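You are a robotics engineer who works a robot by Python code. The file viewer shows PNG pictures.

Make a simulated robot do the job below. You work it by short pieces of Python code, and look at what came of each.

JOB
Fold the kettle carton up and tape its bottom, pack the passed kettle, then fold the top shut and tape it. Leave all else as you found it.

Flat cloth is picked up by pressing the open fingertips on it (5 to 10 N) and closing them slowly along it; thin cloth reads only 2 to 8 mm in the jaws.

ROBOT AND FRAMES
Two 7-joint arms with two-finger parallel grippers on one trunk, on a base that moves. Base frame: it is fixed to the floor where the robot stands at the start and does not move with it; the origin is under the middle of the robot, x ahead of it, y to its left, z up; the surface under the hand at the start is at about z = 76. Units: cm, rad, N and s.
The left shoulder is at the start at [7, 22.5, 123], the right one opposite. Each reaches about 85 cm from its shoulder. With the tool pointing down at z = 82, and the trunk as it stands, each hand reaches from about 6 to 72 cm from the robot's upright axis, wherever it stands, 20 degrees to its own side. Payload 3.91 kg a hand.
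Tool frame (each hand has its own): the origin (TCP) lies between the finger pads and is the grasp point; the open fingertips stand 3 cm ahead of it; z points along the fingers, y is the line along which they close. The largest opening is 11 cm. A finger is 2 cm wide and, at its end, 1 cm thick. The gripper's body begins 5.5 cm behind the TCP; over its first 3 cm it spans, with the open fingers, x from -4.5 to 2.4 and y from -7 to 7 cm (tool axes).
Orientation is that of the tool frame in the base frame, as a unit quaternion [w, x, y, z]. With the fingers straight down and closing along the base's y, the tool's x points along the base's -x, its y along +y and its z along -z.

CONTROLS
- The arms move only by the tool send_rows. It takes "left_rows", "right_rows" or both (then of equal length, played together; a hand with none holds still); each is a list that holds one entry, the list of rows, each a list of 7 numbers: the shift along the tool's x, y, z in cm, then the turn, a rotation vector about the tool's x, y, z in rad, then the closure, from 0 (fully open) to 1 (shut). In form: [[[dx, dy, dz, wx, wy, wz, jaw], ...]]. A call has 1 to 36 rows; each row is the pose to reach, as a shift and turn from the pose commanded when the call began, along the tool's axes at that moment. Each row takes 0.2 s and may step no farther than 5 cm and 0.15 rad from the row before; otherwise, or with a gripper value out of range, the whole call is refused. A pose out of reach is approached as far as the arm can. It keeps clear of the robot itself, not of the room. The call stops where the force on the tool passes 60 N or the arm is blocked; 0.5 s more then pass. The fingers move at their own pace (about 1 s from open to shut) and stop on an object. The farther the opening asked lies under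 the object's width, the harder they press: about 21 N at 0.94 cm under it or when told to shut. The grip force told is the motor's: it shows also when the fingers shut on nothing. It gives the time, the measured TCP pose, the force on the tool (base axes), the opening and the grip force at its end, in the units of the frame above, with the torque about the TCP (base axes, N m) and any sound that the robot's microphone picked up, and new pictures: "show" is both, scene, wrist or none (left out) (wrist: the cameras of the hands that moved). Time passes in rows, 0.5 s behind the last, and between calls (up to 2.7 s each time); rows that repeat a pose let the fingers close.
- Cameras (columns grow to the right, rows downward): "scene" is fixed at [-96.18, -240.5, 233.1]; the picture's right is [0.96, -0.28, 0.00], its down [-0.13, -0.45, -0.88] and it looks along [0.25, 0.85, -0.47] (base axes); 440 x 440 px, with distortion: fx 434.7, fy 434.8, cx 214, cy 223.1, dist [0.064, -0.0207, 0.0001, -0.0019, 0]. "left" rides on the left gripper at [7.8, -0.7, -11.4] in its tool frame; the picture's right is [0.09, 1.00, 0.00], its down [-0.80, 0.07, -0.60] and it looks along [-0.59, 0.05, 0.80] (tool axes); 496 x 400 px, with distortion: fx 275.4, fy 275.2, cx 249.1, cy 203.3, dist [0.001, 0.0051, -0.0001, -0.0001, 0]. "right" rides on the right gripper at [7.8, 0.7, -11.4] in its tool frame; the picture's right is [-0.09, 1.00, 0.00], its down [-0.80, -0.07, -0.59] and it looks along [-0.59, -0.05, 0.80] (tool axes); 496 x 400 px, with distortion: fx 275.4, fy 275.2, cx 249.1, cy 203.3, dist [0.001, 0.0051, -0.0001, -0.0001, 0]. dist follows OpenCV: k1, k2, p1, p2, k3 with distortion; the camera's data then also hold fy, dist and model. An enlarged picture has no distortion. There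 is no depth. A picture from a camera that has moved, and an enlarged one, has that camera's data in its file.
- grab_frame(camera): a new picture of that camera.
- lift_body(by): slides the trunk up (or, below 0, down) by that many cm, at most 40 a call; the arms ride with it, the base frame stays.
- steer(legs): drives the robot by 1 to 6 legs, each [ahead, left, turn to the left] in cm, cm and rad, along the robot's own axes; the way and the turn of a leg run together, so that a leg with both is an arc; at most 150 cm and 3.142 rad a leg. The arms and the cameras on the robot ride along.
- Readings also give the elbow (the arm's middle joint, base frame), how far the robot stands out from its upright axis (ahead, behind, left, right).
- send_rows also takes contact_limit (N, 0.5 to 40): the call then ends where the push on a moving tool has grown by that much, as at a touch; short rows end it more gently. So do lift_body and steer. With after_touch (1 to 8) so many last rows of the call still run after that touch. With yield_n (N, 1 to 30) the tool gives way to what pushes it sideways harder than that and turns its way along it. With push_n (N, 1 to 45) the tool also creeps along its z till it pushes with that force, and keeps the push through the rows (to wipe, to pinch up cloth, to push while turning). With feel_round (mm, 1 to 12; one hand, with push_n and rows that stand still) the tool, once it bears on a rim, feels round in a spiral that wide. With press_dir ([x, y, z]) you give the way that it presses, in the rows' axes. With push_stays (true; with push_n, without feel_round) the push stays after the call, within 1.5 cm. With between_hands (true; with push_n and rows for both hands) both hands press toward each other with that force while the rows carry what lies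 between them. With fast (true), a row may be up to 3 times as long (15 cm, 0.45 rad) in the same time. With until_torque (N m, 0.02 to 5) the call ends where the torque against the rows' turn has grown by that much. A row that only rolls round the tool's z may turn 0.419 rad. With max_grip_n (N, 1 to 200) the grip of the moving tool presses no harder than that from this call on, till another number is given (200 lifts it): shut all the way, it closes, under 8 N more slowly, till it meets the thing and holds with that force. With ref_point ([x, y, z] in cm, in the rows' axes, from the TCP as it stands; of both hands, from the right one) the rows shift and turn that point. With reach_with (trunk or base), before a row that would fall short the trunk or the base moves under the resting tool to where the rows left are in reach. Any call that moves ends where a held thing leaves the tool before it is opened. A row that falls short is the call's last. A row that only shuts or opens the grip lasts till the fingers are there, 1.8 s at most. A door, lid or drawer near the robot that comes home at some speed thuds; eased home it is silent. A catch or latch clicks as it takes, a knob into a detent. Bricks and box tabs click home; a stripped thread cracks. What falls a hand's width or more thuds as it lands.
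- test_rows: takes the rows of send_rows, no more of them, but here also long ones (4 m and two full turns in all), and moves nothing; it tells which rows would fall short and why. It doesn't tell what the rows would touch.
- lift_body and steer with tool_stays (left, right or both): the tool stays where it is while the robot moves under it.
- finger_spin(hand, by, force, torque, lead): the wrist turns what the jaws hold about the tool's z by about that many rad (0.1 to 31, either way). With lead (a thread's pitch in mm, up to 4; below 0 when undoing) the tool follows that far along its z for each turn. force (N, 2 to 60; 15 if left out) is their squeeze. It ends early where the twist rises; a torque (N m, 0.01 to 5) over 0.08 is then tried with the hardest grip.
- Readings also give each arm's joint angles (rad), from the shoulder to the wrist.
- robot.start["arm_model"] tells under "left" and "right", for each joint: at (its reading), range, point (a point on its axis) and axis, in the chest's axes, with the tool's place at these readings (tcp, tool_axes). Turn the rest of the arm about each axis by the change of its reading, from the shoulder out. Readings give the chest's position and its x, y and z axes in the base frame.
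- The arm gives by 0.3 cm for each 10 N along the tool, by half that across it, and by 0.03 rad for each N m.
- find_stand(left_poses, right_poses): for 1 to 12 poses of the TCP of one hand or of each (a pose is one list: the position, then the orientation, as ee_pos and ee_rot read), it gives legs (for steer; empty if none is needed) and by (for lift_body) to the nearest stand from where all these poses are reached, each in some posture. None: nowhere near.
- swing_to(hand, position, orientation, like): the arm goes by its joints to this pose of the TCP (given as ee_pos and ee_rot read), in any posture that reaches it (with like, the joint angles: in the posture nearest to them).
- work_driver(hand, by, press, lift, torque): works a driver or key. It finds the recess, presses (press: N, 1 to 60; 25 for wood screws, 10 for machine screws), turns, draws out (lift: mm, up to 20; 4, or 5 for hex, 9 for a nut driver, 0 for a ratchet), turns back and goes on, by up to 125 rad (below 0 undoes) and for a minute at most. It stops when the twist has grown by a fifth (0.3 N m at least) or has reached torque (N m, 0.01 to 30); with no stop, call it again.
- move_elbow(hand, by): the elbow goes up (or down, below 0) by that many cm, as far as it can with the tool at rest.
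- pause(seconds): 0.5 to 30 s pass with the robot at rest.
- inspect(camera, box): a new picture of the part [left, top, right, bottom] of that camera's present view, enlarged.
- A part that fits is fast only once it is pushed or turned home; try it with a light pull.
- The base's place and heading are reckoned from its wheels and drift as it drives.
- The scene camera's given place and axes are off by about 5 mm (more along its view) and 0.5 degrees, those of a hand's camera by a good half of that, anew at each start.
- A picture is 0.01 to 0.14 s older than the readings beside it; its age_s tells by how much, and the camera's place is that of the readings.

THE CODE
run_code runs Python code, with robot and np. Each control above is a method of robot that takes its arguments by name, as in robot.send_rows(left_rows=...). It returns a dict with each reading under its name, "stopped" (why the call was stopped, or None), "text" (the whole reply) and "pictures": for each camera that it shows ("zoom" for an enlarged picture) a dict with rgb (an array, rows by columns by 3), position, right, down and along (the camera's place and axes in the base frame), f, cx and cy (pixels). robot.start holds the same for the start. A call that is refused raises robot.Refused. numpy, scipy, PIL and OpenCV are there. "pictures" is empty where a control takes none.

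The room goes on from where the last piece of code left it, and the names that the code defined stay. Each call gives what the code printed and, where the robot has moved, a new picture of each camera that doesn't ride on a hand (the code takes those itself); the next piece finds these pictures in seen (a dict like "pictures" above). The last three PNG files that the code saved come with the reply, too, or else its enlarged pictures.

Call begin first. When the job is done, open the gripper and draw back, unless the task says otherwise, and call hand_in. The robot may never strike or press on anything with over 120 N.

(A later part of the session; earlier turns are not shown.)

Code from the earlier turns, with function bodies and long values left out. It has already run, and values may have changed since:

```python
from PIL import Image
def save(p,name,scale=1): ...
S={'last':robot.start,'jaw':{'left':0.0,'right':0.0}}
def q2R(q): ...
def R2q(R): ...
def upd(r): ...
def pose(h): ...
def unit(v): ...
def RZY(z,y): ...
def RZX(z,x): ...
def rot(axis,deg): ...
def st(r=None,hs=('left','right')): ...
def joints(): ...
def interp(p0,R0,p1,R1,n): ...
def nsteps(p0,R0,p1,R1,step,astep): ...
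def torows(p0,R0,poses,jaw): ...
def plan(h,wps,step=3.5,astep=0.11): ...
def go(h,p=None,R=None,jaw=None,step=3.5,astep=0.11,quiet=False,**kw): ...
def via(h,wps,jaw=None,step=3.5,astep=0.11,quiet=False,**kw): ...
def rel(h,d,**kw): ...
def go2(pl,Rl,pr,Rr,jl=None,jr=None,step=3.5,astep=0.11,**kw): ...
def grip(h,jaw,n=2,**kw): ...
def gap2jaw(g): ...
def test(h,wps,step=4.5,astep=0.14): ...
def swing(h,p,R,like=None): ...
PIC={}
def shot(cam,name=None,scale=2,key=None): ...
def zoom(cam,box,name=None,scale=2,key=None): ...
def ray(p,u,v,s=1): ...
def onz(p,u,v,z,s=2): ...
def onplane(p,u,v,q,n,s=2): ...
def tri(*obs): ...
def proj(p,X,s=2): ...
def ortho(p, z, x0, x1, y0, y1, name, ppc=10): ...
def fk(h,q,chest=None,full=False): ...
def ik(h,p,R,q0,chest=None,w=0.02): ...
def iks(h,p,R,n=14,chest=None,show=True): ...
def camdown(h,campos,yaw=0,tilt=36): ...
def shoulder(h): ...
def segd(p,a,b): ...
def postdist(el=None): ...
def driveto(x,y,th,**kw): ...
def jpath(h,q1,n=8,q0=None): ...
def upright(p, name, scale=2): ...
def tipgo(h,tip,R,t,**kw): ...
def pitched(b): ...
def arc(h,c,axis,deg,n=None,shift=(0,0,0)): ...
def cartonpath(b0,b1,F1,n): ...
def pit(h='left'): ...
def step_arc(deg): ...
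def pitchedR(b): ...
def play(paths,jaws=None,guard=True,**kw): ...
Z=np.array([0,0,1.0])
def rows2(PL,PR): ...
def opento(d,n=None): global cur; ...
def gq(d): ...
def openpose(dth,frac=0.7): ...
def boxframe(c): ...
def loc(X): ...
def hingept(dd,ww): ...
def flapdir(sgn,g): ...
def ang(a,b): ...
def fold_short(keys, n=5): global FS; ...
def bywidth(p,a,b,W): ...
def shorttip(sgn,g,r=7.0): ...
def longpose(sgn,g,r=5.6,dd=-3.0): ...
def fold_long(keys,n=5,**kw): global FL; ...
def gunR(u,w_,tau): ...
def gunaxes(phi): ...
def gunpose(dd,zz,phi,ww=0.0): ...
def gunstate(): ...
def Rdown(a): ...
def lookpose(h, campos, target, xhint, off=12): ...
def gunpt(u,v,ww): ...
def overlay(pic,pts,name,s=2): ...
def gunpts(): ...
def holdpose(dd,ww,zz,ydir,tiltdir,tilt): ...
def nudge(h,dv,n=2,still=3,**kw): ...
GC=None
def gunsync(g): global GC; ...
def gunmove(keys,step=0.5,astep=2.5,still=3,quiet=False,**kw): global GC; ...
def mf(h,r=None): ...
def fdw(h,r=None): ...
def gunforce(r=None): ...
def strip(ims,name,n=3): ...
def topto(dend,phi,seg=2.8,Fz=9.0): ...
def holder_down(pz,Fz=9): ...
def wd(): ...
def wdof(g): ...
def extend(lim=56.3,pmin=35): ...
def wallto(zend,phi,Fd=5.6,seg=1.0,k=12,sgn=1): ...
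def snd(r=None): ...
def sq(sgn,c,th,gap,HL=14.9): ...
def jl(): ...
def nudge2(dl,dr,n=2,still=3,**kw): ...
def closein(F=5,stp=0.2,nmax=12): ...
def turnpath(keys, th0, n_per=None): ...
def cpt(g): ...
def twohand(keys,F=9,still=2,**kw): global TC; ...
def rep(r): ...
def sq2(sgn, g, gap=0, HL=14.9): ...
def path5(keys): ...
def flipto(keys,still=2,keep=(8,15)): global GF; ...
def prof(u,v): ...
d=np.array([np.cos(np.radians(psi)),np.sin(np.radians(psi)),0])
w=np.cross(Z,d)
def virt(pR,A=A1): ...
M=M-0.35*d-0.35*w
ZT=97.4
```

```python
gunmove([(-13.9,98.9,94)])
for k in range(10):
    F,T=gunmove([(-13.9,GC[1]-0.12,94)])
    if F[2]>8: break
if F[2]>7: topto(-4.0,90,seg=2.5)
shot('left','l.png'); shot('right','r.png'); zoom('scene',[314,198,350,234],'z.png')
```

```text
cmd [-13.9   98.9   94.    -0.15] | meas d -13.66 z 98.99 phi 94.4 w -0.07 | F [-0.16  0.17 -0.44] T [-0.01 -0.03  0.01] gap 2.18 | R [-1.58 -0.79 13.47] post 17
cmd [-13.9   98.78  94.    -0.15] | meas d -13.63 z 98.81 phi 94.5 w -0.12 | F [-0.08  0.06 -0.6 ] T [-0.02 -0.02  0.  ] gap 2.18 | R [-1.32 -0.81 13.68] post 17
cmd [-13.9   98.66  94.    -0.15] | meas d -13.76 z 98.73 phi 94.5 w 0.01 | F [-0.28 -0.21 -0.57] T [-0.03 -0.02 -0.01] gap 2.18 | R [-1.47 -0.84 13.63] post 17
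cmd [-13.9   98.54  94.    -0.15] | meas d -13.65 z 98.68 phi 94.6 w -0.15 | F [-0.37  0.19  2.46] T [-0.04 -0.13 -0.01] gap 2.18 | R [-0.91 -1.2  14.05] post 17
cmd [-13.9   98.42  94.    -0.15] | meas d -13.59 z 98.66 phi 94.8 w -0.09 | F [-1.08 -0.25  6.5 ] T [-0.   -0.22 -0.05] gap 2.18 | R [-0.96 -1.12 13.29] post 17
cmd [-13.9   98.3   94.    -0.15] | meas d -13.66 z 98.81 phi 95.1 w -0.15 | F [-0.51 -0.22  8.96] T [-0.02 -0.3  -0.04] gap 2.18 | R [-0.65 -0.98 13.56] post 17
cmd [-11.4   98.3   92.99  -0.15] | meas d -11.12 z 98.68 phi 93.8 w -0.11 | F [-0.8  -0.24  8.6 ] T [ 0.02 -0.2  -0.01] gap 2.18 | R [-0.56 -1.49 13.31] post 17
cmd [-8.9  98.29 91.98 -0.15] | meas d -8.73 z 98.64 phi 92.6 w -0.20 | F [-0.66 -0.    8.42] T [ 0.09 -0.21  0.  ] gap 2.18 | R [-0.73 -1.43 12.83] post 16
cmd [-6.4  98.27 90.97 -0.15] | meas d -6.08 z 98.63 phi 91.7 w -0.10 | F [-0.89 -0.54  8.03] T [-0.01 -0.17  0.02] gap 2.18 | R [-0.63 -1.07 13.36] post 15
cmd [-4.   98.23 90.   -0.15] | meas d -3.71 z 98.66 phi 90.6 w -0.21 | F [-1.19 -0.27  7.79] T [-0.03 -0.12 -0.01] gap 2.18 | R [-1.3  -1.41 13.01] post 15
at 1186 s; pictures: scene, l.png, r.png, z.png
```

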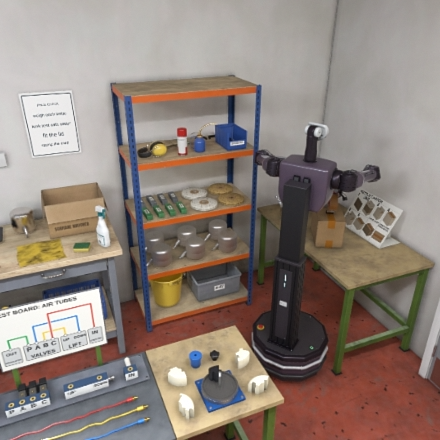

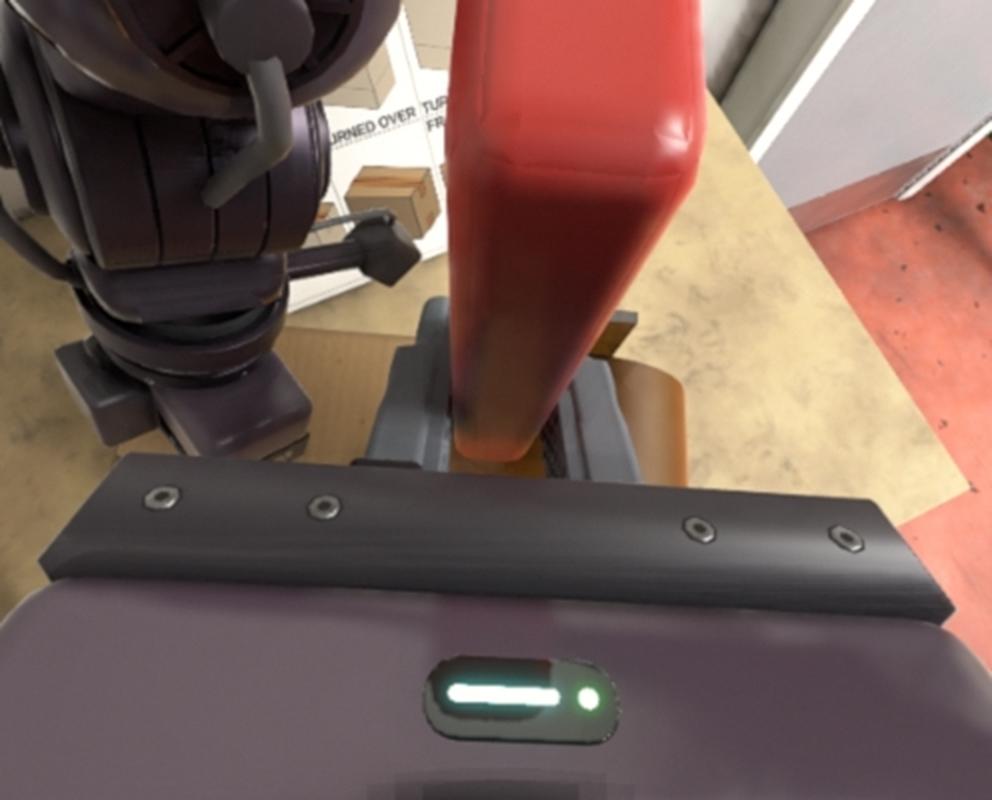

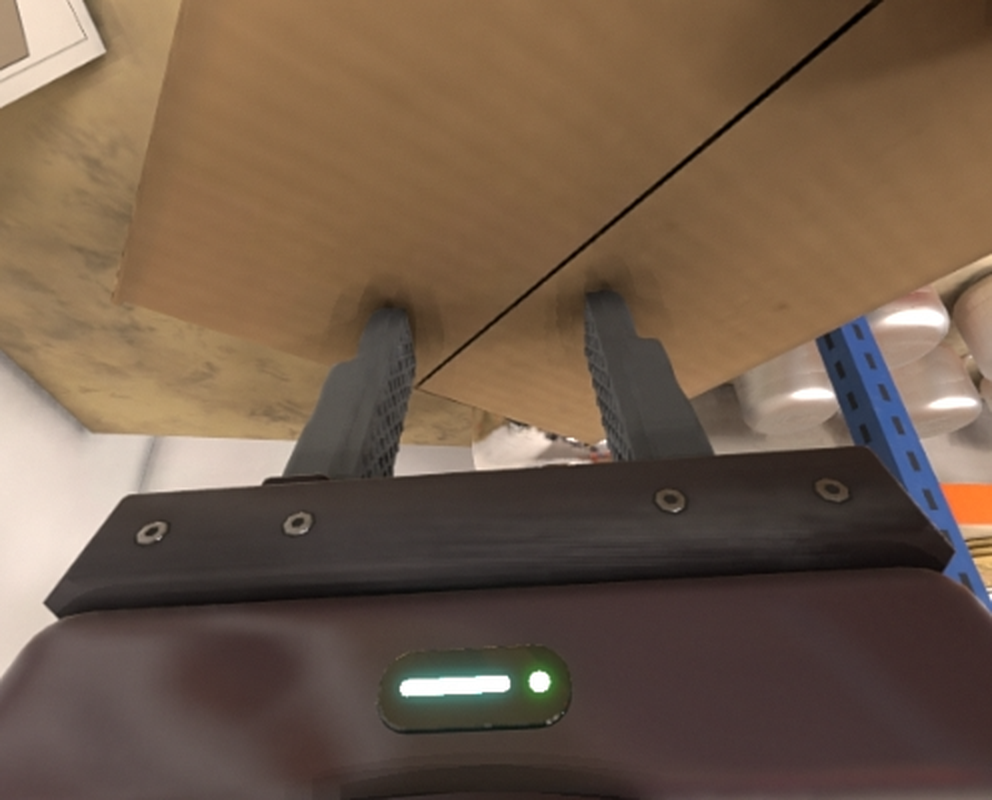

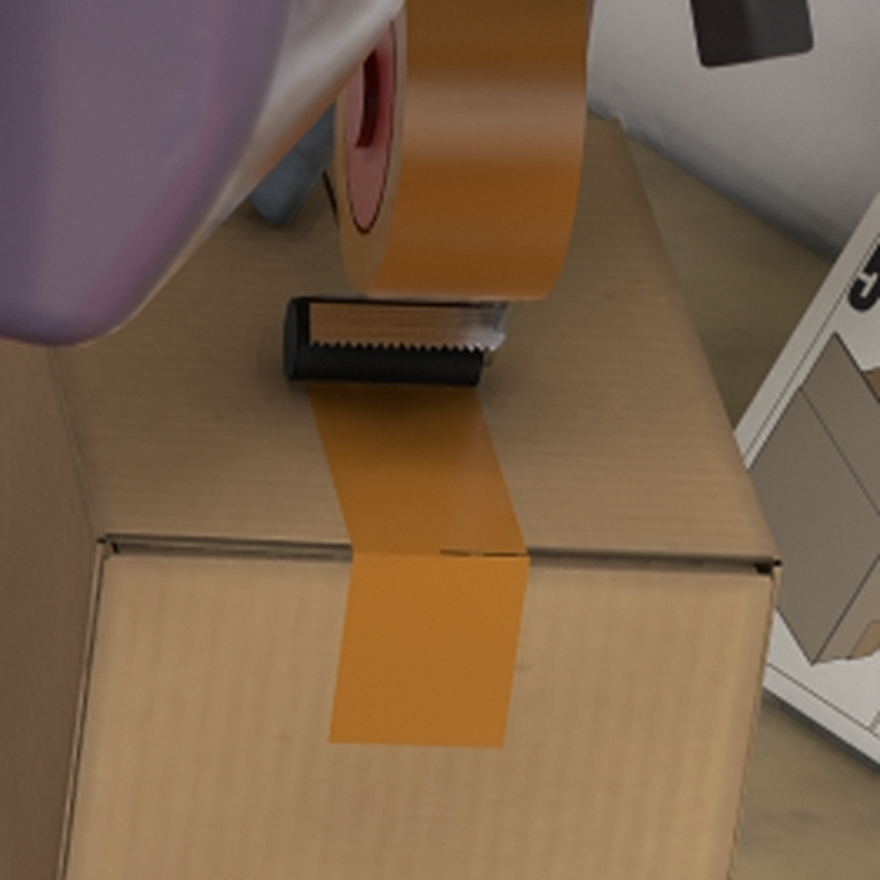

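```python
gunmove([(-4.0,98.15,90)])
nudge('right',[0,0,1.5],n=4); print(gunforce()[0],snd())
pv=holdpose(4,-15,ZT+7,None,-w,28)
via('right',[(pose('right')[0]-w*6+Z*2,None),pv],step=2.0,jaw=gap2jaw(9))
topto(13.7,74,seg=2.5,Fz=9.5)
shot('right','r.png'); zoom('scene',[312,194,352,234],'z.png'); jl()
```

```text
cmd [-4.   98.15 90.   -0.15] | meas d -3.68 z 98.67 phi 90.7 w -0.22 | F [-1.11  0.35  9.78] T [ 0.11 -0.14  0.03] gap 2.18 | R [-0.75 -1.56 12.94] post 15
[-0.68 -0.23  9.84] []
r p [75.97, -0.65, 107.41] z [-0.44  0.17 -0.88] y [-0.36 -0.93  0.  ] F [0.2, 0.3, -0.3] T [-0.04, 0.03, 0.01] gap 8.99 g 0.1
   right joints allow a turn about the tool's z of: [3.142, -3.665] | stops so far: 2
cmd [-1.5  98.17 87.74 -0.15] | meas d -1.13 z 98.61 phi 88.2 w -0.19 | F [-0.52 -0.31  8.94] T [-0.05 -0.08 -0.02] gap 2.18 | R [-0.45  0.33 -0.01] post 15
cmd [ 1.   98.15 85.48 -0.15] | meas d 1.29 z 98.63 phi 86.1 w -0.12 | F [-0.64 -0.06 10.17] T [-0.02 -0.04 -0.01] gap 2.18 | R [-0.19  0.48 -0.12] post 15
cmd [ 3.5  98.17 83.22 -0.15] | meas d 3.69 z 98.58 phi 83.9 w -0.07 | F [-1.12  0.33  8.95] T [0.04 0.01 0.01] gap 2.18 | R [-0.36  0.21  0.14] post 15
cmd [ 6.   98.15 80.96 -0.15] | meas d 6.26 z 98.61 phi 81.3 w -0.08 | F [-0.51 -0.24  7.64] T [ 0.04  0.03 -0.01] gap 2.18 | R [-0.3  -0.08  0.03] post 15
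cmd [ 8.5  98.09 78.7  -0.15] | meas d 8.64 z 98.52 phi 78.7 w -0.22 | F [-0.53  0.33  9.58] T [ 0.13  0.18 -0.01] gap 2.18 | R [-0.06 -0.14 -0.1 ] post 15
cmd [11.   98.09 76.44 -0.15] | meas d 11.08 z 98.54 phi 76.3 w -0.18 | F [-0.41 -0.24  7.85] T [-0.05  0.26  0.  ] gap 2.18 | R [0.17 0.18 0.06] post 16
cmd [13.5  98.04 74.18 -0.15] | meas d 13.76 z 98.51 phi 74.3 w -0.12 | F [-0.67  0.27  8.79] T [0.09 0.37 0.  ] gap 2.18 | R [0.21 0.02 0.02] post 16
cmd [13.7  98.01 74.   -0.15] | meas d 13.69 z 98.67 phi 73.7 w -0.05 | F [-0.84  0.39  9.43] T [-0.02  0.36  0.01] gap 2.18 | R [-0.    0.26  0.4 ] post 16
[ 1.47  0.62 -1.54  1.24 -0.73  0.51 -1.75] [18.09, 18.84, 136.53] post 16 []
at 1208 s; pictures: scene, r.png, z.png
```

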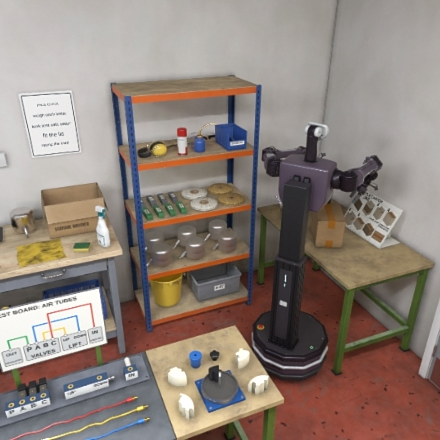

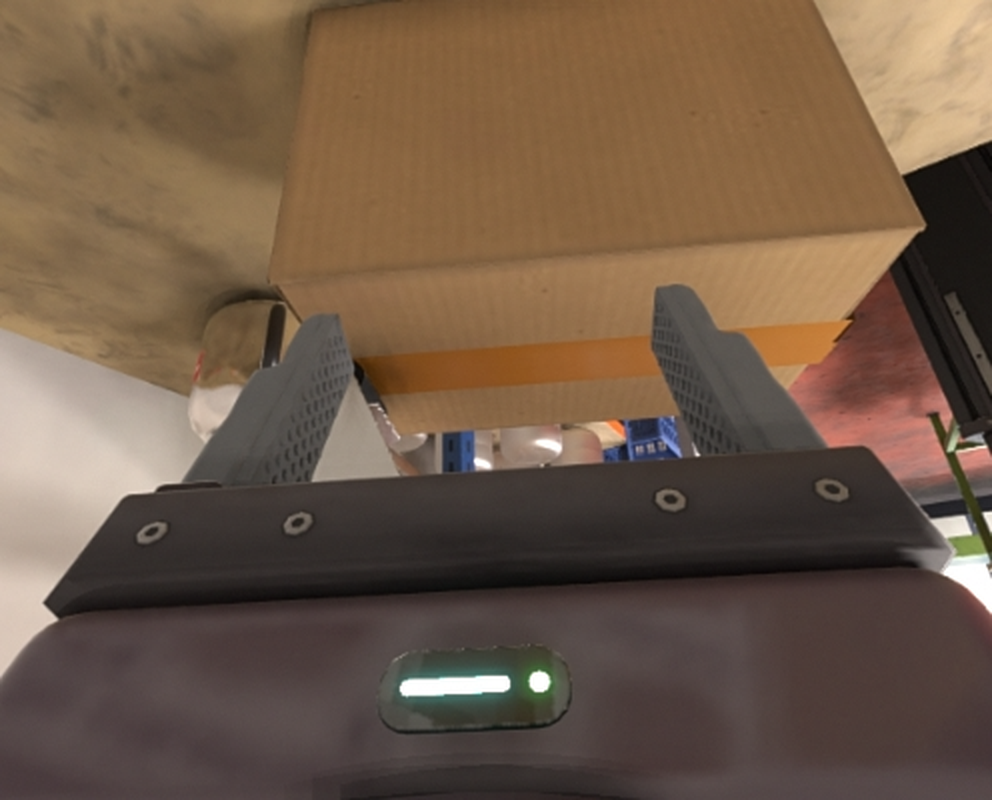

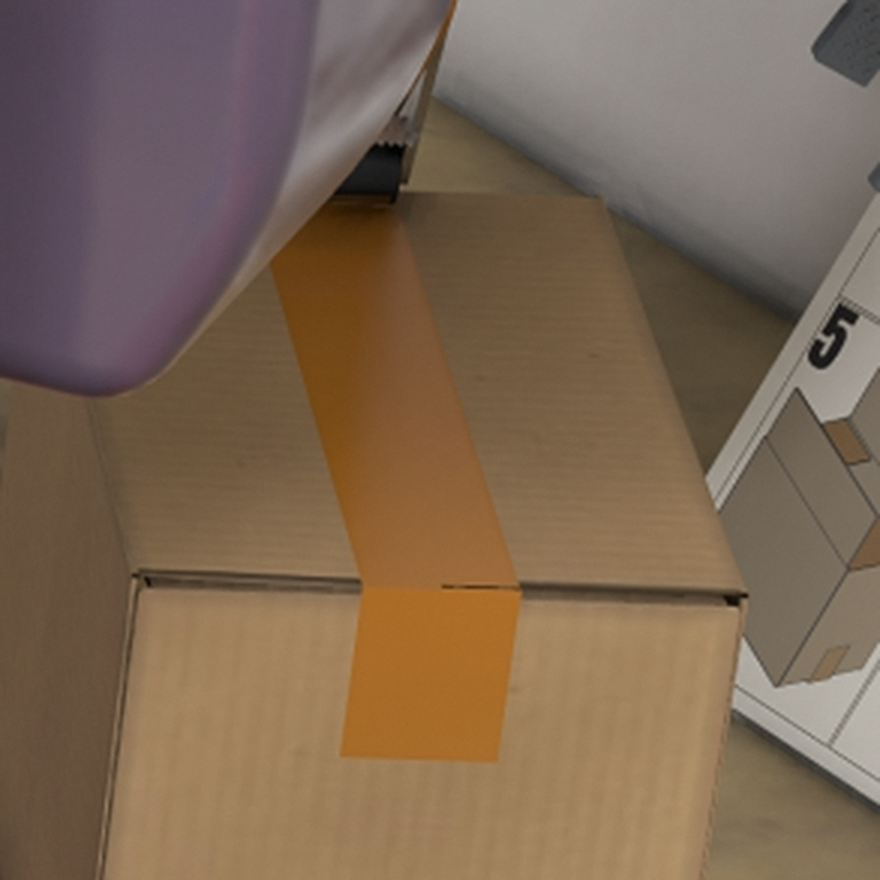

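```python
gunmove([(13.9,99.2,73)])
go('right',[63,-18,117],Rdown(-60),quiet=True)
r=upd(robot.lift_body(by=-5,tool_stays='left')); print(gunstate(),postdist())
for b in [(21,-32,0.6),(22.3,-31.5,0.44),(24,-30,0.27),(25.8,-27,0.1),(27.8,-21,-0.04)]:
    extend()
    if S['last']['stopped'] or 'out of reach' in S['last']['text']: break
    r=driveto(*b,tool_stays='left'); print(b,gunstate(),'wd',round(wd(),1),r['left_elbow'],gunforce()[0],pose('right')[0])
    if postdist()<10.5 or r['stopped']: break
```

```text
cmd [13.9  99.2  73.   -0.15] | meas d 14.08 z 99.34 phi 73.4 w -0.10 | F [-0.09  0.22 -0.49] T [-0.02 -0.01  0.  ] gap 2.18 | R [-0.15  0.14  0.22] post 16
[13.96 -0.16 99.32 73.37] 16.579921592094458
cmd [13.9  99.2  71.   -0.15] | meas d 14.02 z 99.47 phi 71.3 w -0.09 | F [ 0.13 -0.12 -0.08] T [ 0.01 -0.01 -0.01] gap 2.18 | R [-0.09  0.05 -0.06] post 16
base [20.36, -31.51, 0.601] None post 15.0
(21, -32, 0.6) [13.99  0.01 99.42 71.17] wd 52.5 [18.42, 20.29, 134.49] [-0.32 -0.55  0.45] [ 65.15 -24.55 111.97]
cmd [13.9  99.2  64.   -0.15] | meas d 14.10 z 99.28 phi 64.6 w -0.10 | F [ 0.25  0.27 -0.12] T [-0.01  0.03 -0.05] gap 2.18 | R [-0.21  0.28 -0.27] post 16
base [22.91, -31.47, 0.44] None post 14.5
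(22.3, -31.5, 0.44) [13.96 -0.03 99.23 64.19] wd 51.5 [20.44, 21.36, 133.66] [ 1.15 -0.2   0.95] [ 67.97 -31.66 111.96]
cmd [13.9  99.2  55.   -0.15] | meas d 14.27 z 99.24 phi 55.5 w -0.12 | F [ 0.08  0.12 -0.34] T [-0.01 -0.02 -0.01] gap 2.18 | R [-0.12 -0.03 -0.11] post 17
base [24.08, -30.62, 0.27] None post 14.2
(24, -30, 0.27) [14.1  -0.19 99.29 55.04] wd 51.6 [23.44, 23.18, 133.85] [-1.22  0.38 -0.25] [ 68.21 -37.59 112.07]
cmd [13.9  99.2  45.   -0.15] | meas d 14.30 z 99.17 phi 45.2 w -0.17 | F [-0.05  0.01 -0.4 ] T [ 0.   -0.01  0.01] gap 2.18 | R [-0.1  -0.16  0.14] post 18
base [25.42, -26.51, 0.099] None post 13.6
(25.8, -27, 0.1) [14.31 -0.13 99.31 45.15] wd 50.8 [25.8, 26.1, 135.57] [ 0.1  -0.82 -0.85] [ 68.26 -41.39 112.04]
cmd [13.9  99.2  35.   -0.15] | meas d 14.34 z 99.32 phi 35.3 w -0.23 | F [-0.31  0.45 -0.55] T [ 0.   -0.01  0.02] gap 2.18 | R [ 0.05  0.14 -0.01] post 17
base [28.2, -21.07, -0.048] None post 14.5
(27.8, -21, -0.04) [14.43 -0.   99.24 35.22] wd 48.9 [29.25, 30.39, 137.34] [-0.05  0.95 -0.35] [ 68.15 -41.59 112.04]
at 1231 s; pictures: scene
```

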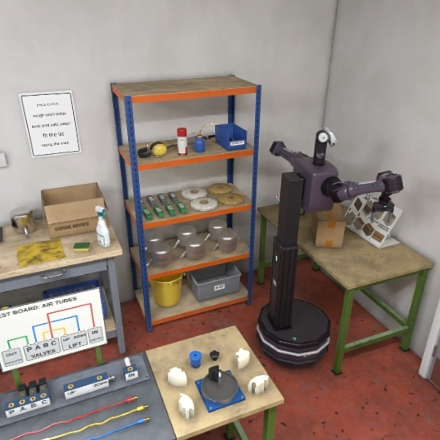

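```python
pz=holdpose(-2,0,ZT,None,-d,20)
test('right',[(pz[0]+14*Z+4*d,pz[1])])
go('right',pz[0]+14*Z+4*d,pz[1],jaw=gap2jaw(7))
p=shot('right',key='r1'); C=[np.array([M[0],M[1],97.4])+d*a*14.8+w*b*9 for a in(-1,1) for b in(-1,1)]
overlay(p,C+[np.array([M[0],M[1],97.4])+d*a for a in np.arange(-14,15,2)]+gunpts(),'o.png')
zoom('right',[170,110,350,220],'z.png',key='z1')
```

```text
every row is in reach
r p [59.61, 2.42, 114.62] z [ 0.13  0.32 -0.94] y [-0.93  0.36 -0.  ] F [0.1, 0.5, 0.7] T [0.02, 0.05, 0.0] gap 6.98 g 0.0
   right joints allow a turn about the tool's z of: [0.698, -0.524] | stops so far: 2
at 1235 s; pictures: scene, o.png, z.png
```

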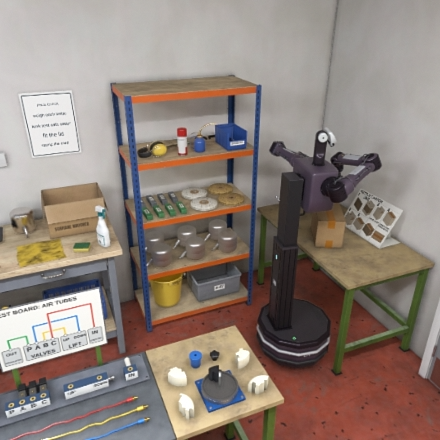

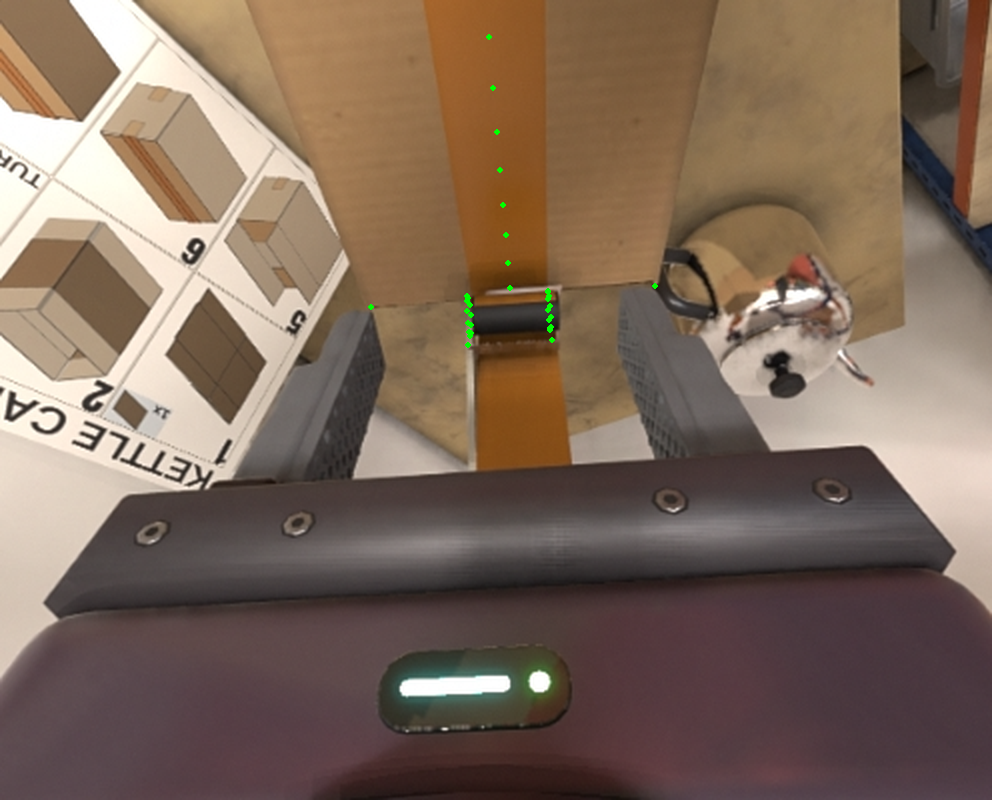

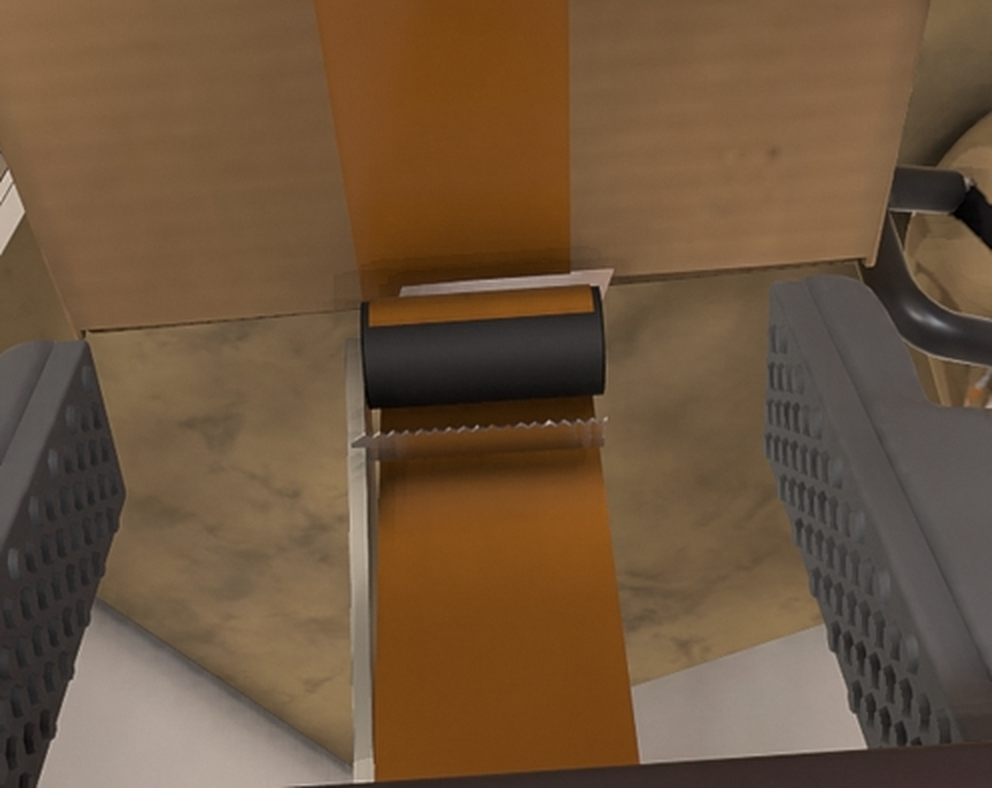

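```python
RB=holdpose(3,0,ZT,None,-d,20)
go('right',RB[0]+2.0*Z,RB[1],quiet=True)
r=upd(robot.lift_body(by=120.6-S['last']['chest position'][2],tool_stays='both')); print(r['chest position'],gunstate(),pose('right')[0]-RB[0],postdist(),r['stopped'])
holder_down(RB,11)
gunsync((14.3,99.4,34,-0.5)); print(gunstate())
gunmove([(15.9,99.4,28),(17.0,98.2,20),(17.0,96.3,14)])
for k in range(14):
    F,T=gunmove([(GC[0]-0.15,96.3,14)])
    if F[0]>5.6 or S['last']['left_finger_gap']>2.4: break
shot('left','l.png')
```

```text
[28.51, -20.42, 120.92] [14.43 -0.2  99.23 35.19] [-0.05  0.06  2.  ] 12.196495398269128 None
holder [-2.18 -0.91 11.5 ] [-0.02 -0.09 -0.01]
[14.3  -0.4  99.35 34.15]
cmd [17.  96.3 14.  -0.5] | meas d 16.92 z 96.26 phi 14.0 w -0.54 | F [-0.06  0.21 -0.23] T [-0.04  0.    0.02] gap 2.18 | R [-2.11 -1.04 11.46] post 19
cmd [16.85 96.3  14.   -0.5 ] | meas d 16.71 z 96.38 phi 14.0 w -0.57 | F [-0.05 -0.2  -0.45] T [ 0.01 -0.01  0.02] gap 2.18 | R [-2.18 -1.05 11.72] post 19
cmd [16.7 96.3 14.  -0.5] | meas d 16.62 z 96.32 phi 14.0 w -0.43 | F [ 0.2  -0.24 -0.62] T [-0.02  0.02  0.  ] gap 2.18 | R [-2.18 -1.37 11.41] post 18
cmd [16.55 96.3  14.   -0.5 ] | meas d 16.51 z 96.39 phi 14.0 w -0.47 | F [0.05 0.13 0.02] T [-0.   -0.03 -0.03] gap 2.18 | R [-2.   -0.63 11.48] post 18
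cmd [16.4 96.3 14.  -0.5] | meas d 16.47 z 96.27 phi 14.3 w -0.56 | F [ 2.17 -0.18 -0.41] T [-0.02 -0.14  0.03] gap 2.18 | R [-2.88 -0.87 11.8 ] post 18
cmd [16.25 96.3  14.   -0.5 ] | meas d 16.44 z 96.01 phi 14.6 w -0.55 | F [ 4.66 -0.02  0.67] T [ 0.01 -0.26  0.09] gap 2.18 | R [-2.58 -0.76 12.15] post 18
cmd [16.1 96.3 14.  -0.5] | meas d 16.43 z 96.10 phi 14.8 w -0.64 | F [6.4  0.49 0.23] T [ 0.02 -0.4   0.08] gap 2.16 | R [-3.43 -0.74 12.06] post 18
at 1257 s; pictures: scene, l.png
```

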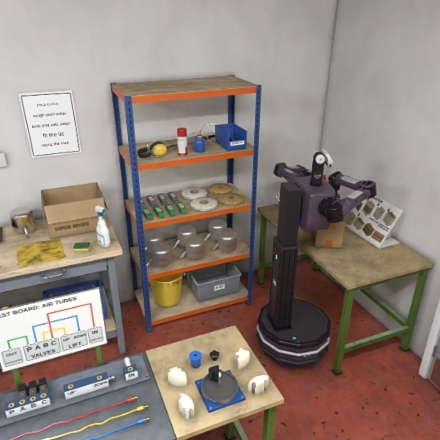

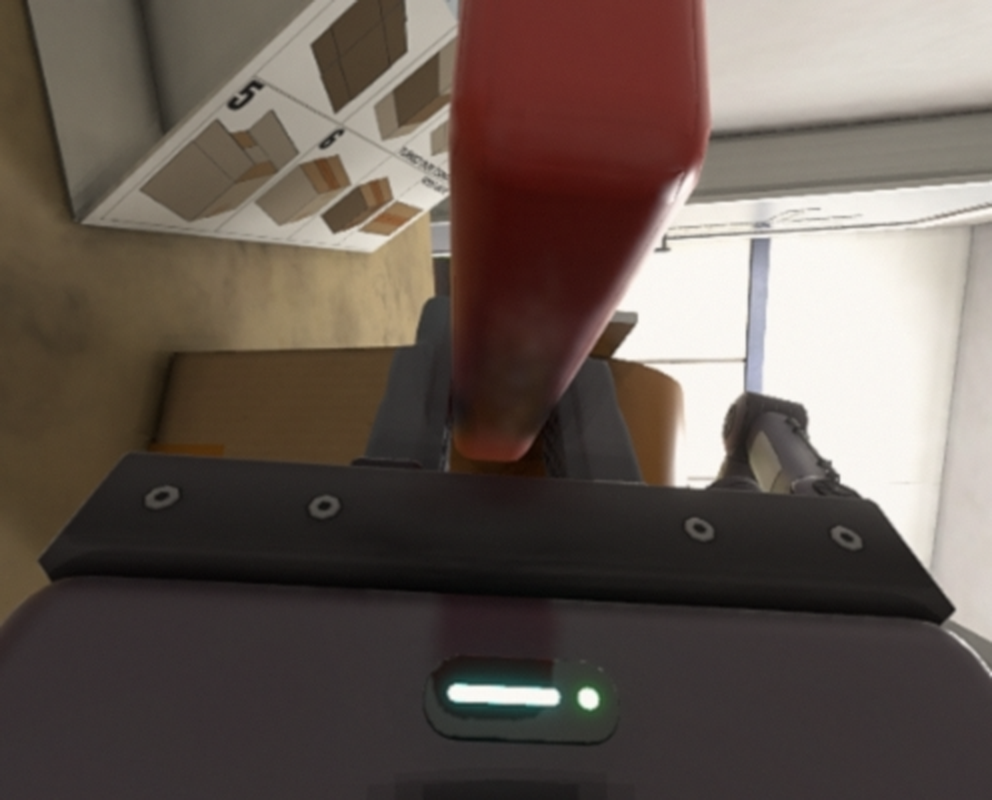

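```python
wallto(91.4,14,Fd=6.2,k=18)
gunmove([(16.55,91.3,14)])
cut=False
for ph in (24,34,42,45,48,50,52,54):
    F,T=gunmove([(16.5,90.9,ph)]); s_=snd()
    if s_: print(s_)
    if any('snap' in x for x in s_): cut=True; break
    if abs(F[0])>5.5 or abs(F[2])>3 or postdist()<9.5: break
print('cut',cut)
```

```text
cmd [16.11 95.3  14.   -0.5 ] | meas d 16.28 z 95.14 phi 14.6 w -0.51 | F [5.07 0.07 0.26] T [-0.03 -0.34  0.07] gap 2.18 | R [-2.88 -0.99 12.03] post 19
cmd [16.05 94.3  14.   -0.5 ] | meas d 16.47 z 94.04 phi 15.0 w -0.63 | F [6.68 0.29 0.1 ] T [-0.02 -0.46  0.08] gap 2.18 | R [-3.1  -1.07 12.34] post 19
cmd [16.07 93.3  14.   -0.5 ] | meas d 16.39 z 92.96 phi 14.8 w -0.72 | F [ 4.51  0.47 -0.16] T [ 0.01 -0.33  0.04] gap 2.19 | R [-2.91 -0.94 11.94] post 19
cmd [15.98 92.3  14.   -0.5 ] | meas d 16.51 z 91.90 phi 14.9 w -0.70 | F [ 5.45  0.03 -0.11] T [-0.01 -0.4   0.05] gap 2.19 | R [-3.32 -0.96 11.78] post 19
cmd [15.94 91.4  14.   -0.5 ] | meas d 16.48 z 90.99 phi 14.9 w -0.69 | F [6.79 0.25 0.36] T [ 0.03 -0.43  0.04] gap 2.19 | R [-2.99 -0.83 12.09] post 19
cmd [16.55 91.3  14.   -0.5 ] | meas d 16.63 z 91.31 phi 14.0 w -0.43 | F [-0.03 -0.27 -0.16] T [ 0.01 -0.03  0.  ] gap 2.19 | R [-2.05 -0.86 11.28] post 20
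cmd [16.5 90.9 24.  -0.5] | meas d 16.48 z 90.89 phi 24.5 w -0.45 | F [ 2.6   0.28 -0.16] T [ 0.01 -0.3   0.01] gap 2.18 | R [-2.74 -1.35 11.96] post 17
cmd [16.5 90.9 34.  -0.5] | meas d 16.60 z 90.99 phi 34.3 w -0.41 | F [ 1.89  0.   -0.44] T [-0.02 -0.31  0.03] gap 2.18 | R [-2.49 -0.94 11.53] post 14
cmd [16.5 90.9 42.  -0.5] | meas d 16.45 z 90.97 phi 42.2 w -0.44 | F [ 1.74  0.5  -0.3 ] T [ 0.03 -0.44  0.04] gap 2.18 | R [-2.74 -1.17 11.15] post 13
cmd [16.5 90.9 45.  -0.5] | meas d 16.35 z 90.84 phi 45.3 w -0.47 | F [ 2.42  0.33 -0.71] T [-0.03 -0.36  0.06] gap 2.18 | R [-2.82 -0.99 11.16] post 12
cmd [16.5 90.9 48.  -0.5] | meas d 16.49 z 90.93 phi 48.4 w -0.42 | F [ 3.51 -0.06  0.49] T [ 0.02 -0.42  0.04] gap 2.18 | R [-2.99 -1.2  11.47] post 11
['heard: snap']
cut True
at 1274 s; pictures: scene
```

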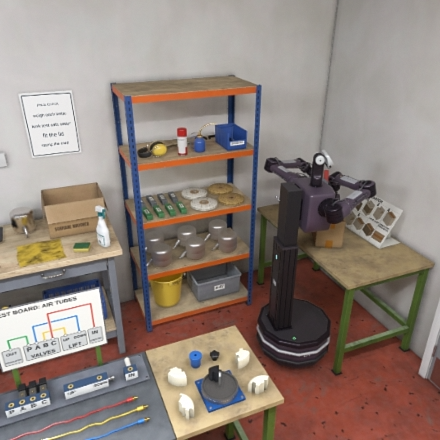

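```python
gunmove([(17.5,91.1,46)]); gunmove([(21,92,42)],still=5); print(snd())
gunmove([(22,102,30)],step=1.5)
nudge('right',[0,0,4],n=4); print(snd())
r=upd(robot.lift_body(by=13)); print(r['chest position'])
go('left',*gunpose(19,110,25,11)); print(postdist())
p=shot('left','l.png',key='l2'); shot('right','r.png',key='r2'); zoom('left',[70,110,210,230],'z.png')
```

```text
cmd [17.5 91.1 46.  -0.5] | meas d 17.39 z 91.18 phi 46.1 w -0.61 | F [ 0.05  0.07 -0.35] T [-0.05 -0.03  0.  ] gap 2.18 | R [-1.87 -1.09 11.  ] post 12
cmd [21.  92.  42.  -0.5] | meas d 20.94 z 92.01 phi 42.1 w -0.60 | F [ 0.01  0.1  -0.6 ] T [-0.02 -0.03 -0.03] gap 2.18 | R [-2.21 -1.13 11.31] post 15
[]
cmd [ 22.  102.   30.   -0.5] | meas d 22.02 z 102.01 phi 29.9 w -0.68 | F [ 0.19  0.22 -0.25] T [-0.02 -0.02 -0.01] gap 2.18 | R [-2.66 -0.92 11.24] post 19
[]
[28.7, -20.4, 133.72]
l p [60.86, 38.51, 121.8] z [ 0.53 -0.8  -0.27] y [-0.15 -0.4   0.9 ] F [-0.4, 0.5, -4.4] T [0.29, -0.09, -0.03] gap 2.2 g 21.3
   left joints allow a turn about the tool's z of: [2.967, -3.84] | stops so far: 2
13.804655011987805
at 1286 s; pictures: scene, l.png, r.png, z.png
```

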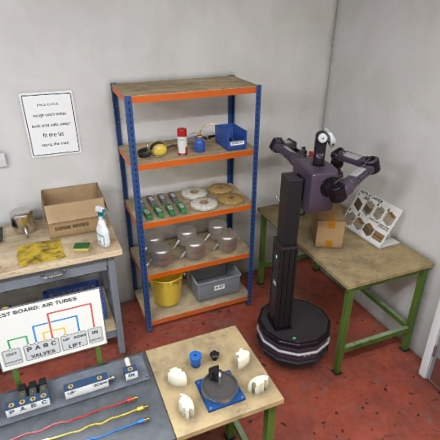

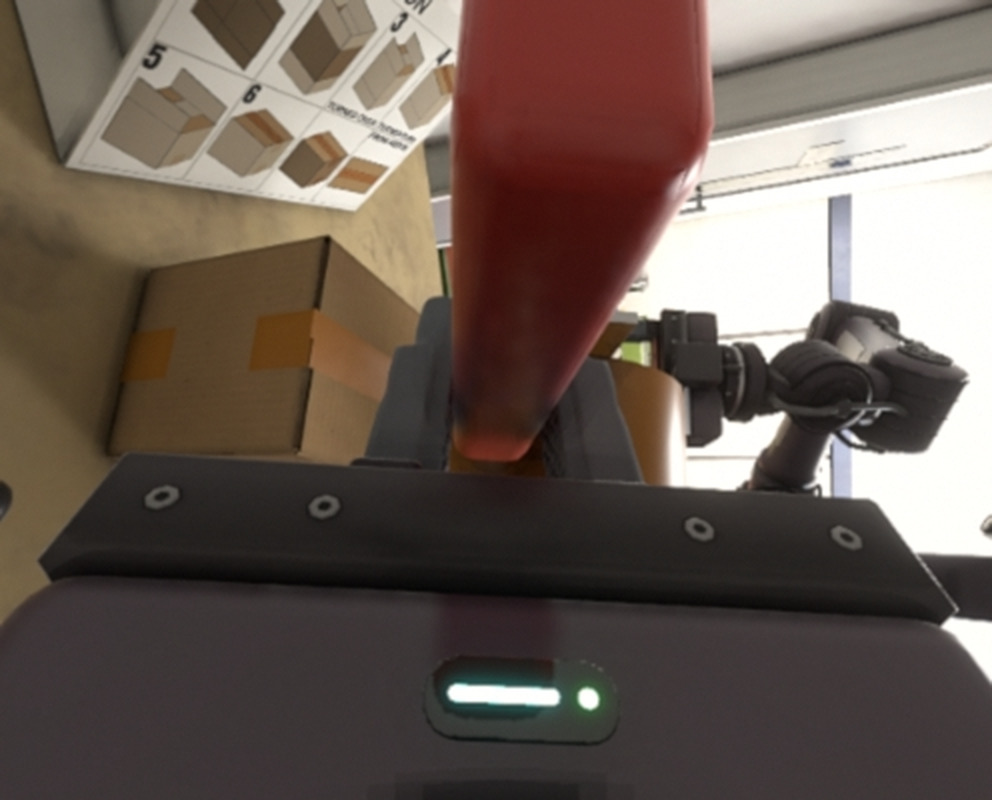

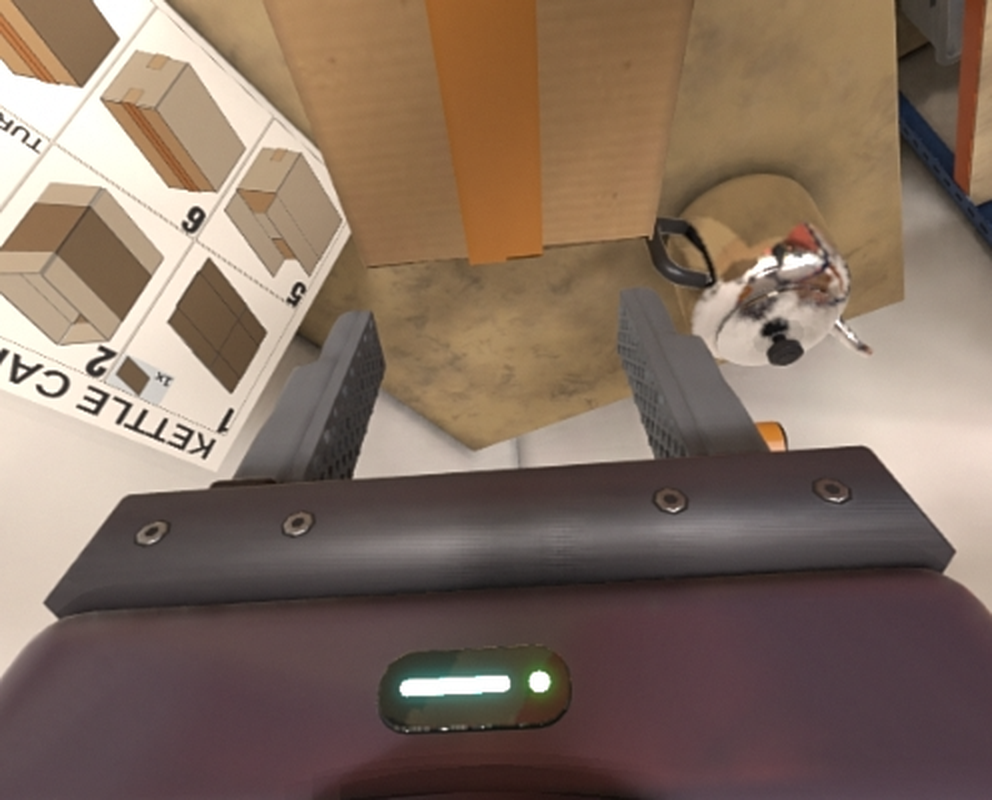

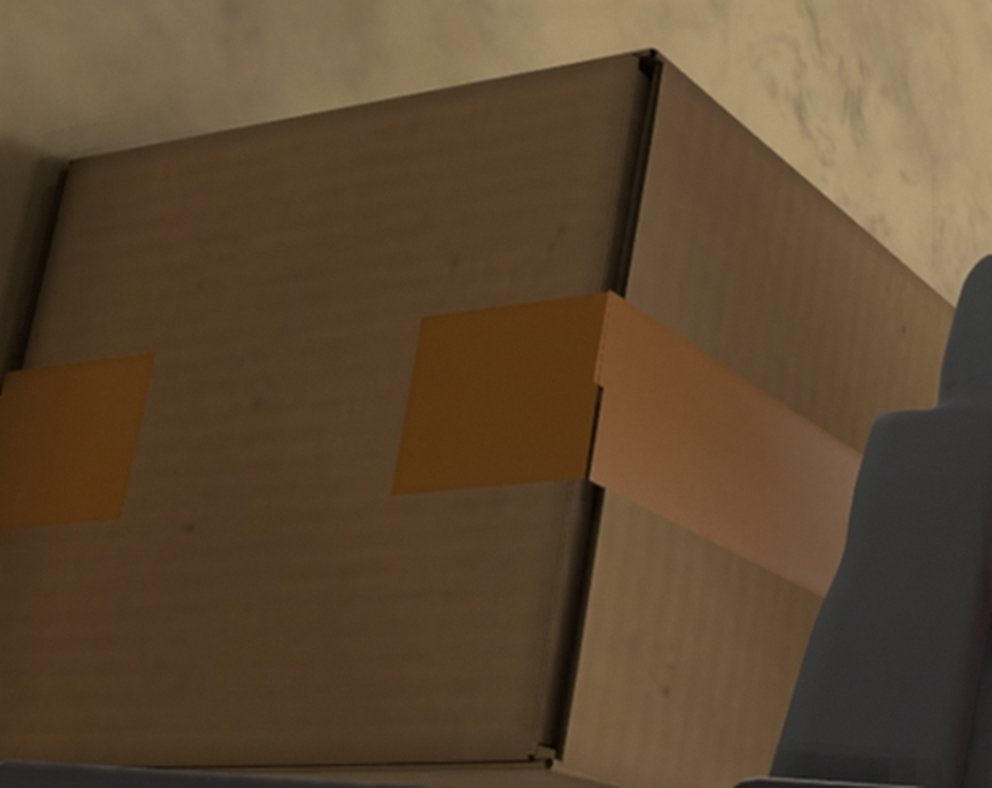

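```python
ks=['G1','G2','G3','G4','H1','H2']
for k in ks: print(k,np.round(PIC[k]['position'],1),PIC[k]['rgb'].shape)
ims=[np.array(Image.fromarray(PIC[k]['rgb']).resize((496,400))) for k in ks]
strip(ims,'old.png',3)
```

```text
G1 [ 66.2  36.1 120. ] (394, 496, 3)
G2 [ 66.2  36.1 120. ] (394, 496, 3)
G3 [ 73.   29.6 105.9] (394, 496, 3)
G4 [ 66.1  50.  114.9] (394, 496, 3)
H1 [ 67.5  59.1 103.6] (400, 496, 3)
H2 [65.3 63.7 89.8] (400, 496, 3)
at 1286 s; pictures: old.png
```

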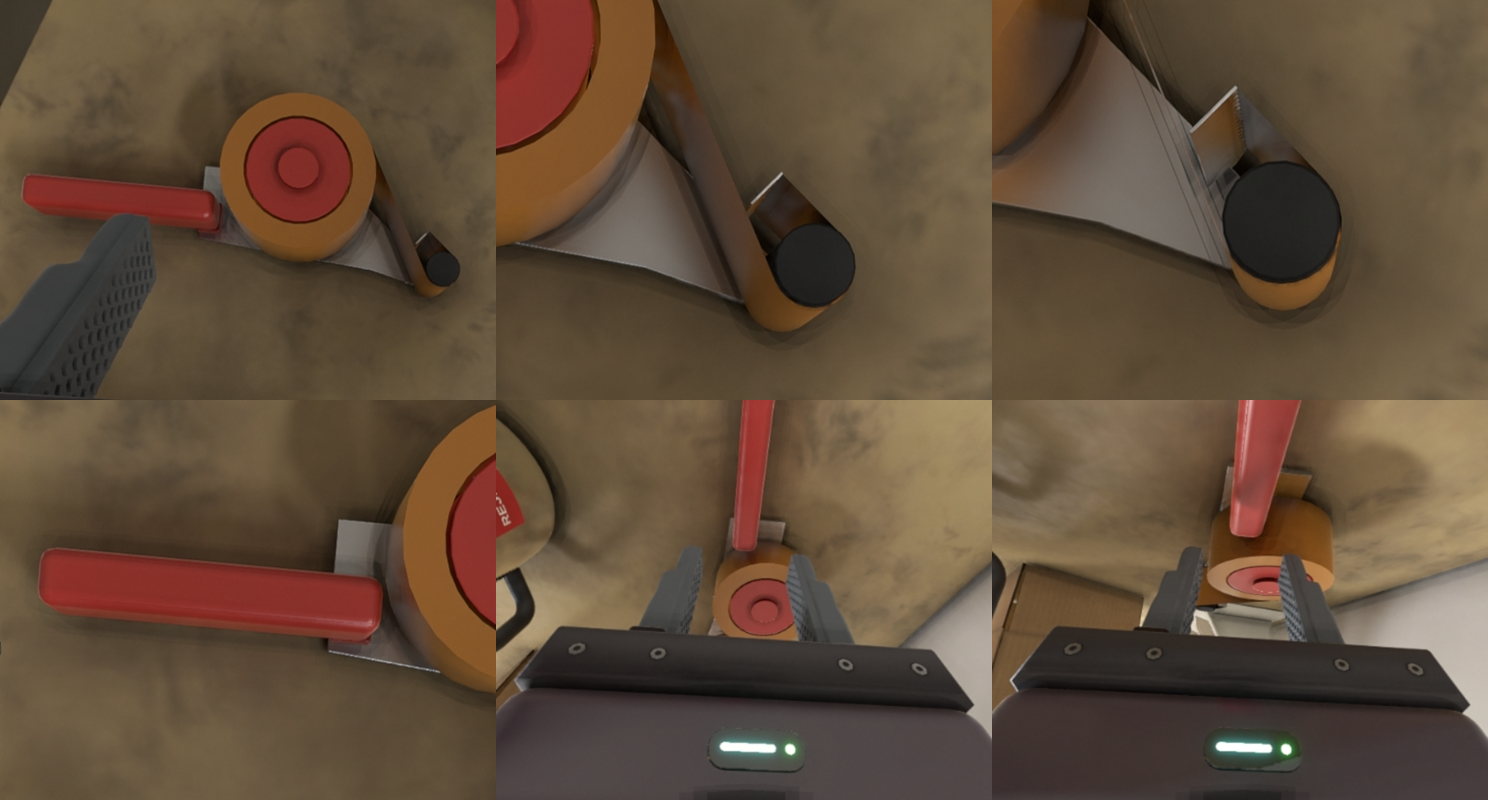

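```python
ims=[]
for k in ['L4','L6','H1','gunB']:
    print(k,np.round(PIC[k]['position'],1))
    ortho(PIC[k],76,45,103,22,76,'t.png',ppc=11); ims.append(np.array(Image.open('t.png').convert('RGB')))
strip(ims,'old.png',2)
```

```text
L4 [ 73.   29.6 105.9]
L6 [ 63.6  45.1 122.8]
H1 [ 67.5  59.1 103.6]
gunB [ 69.5  49.9 125.1]
at 1286 s; pictures: t.png, old.png
```

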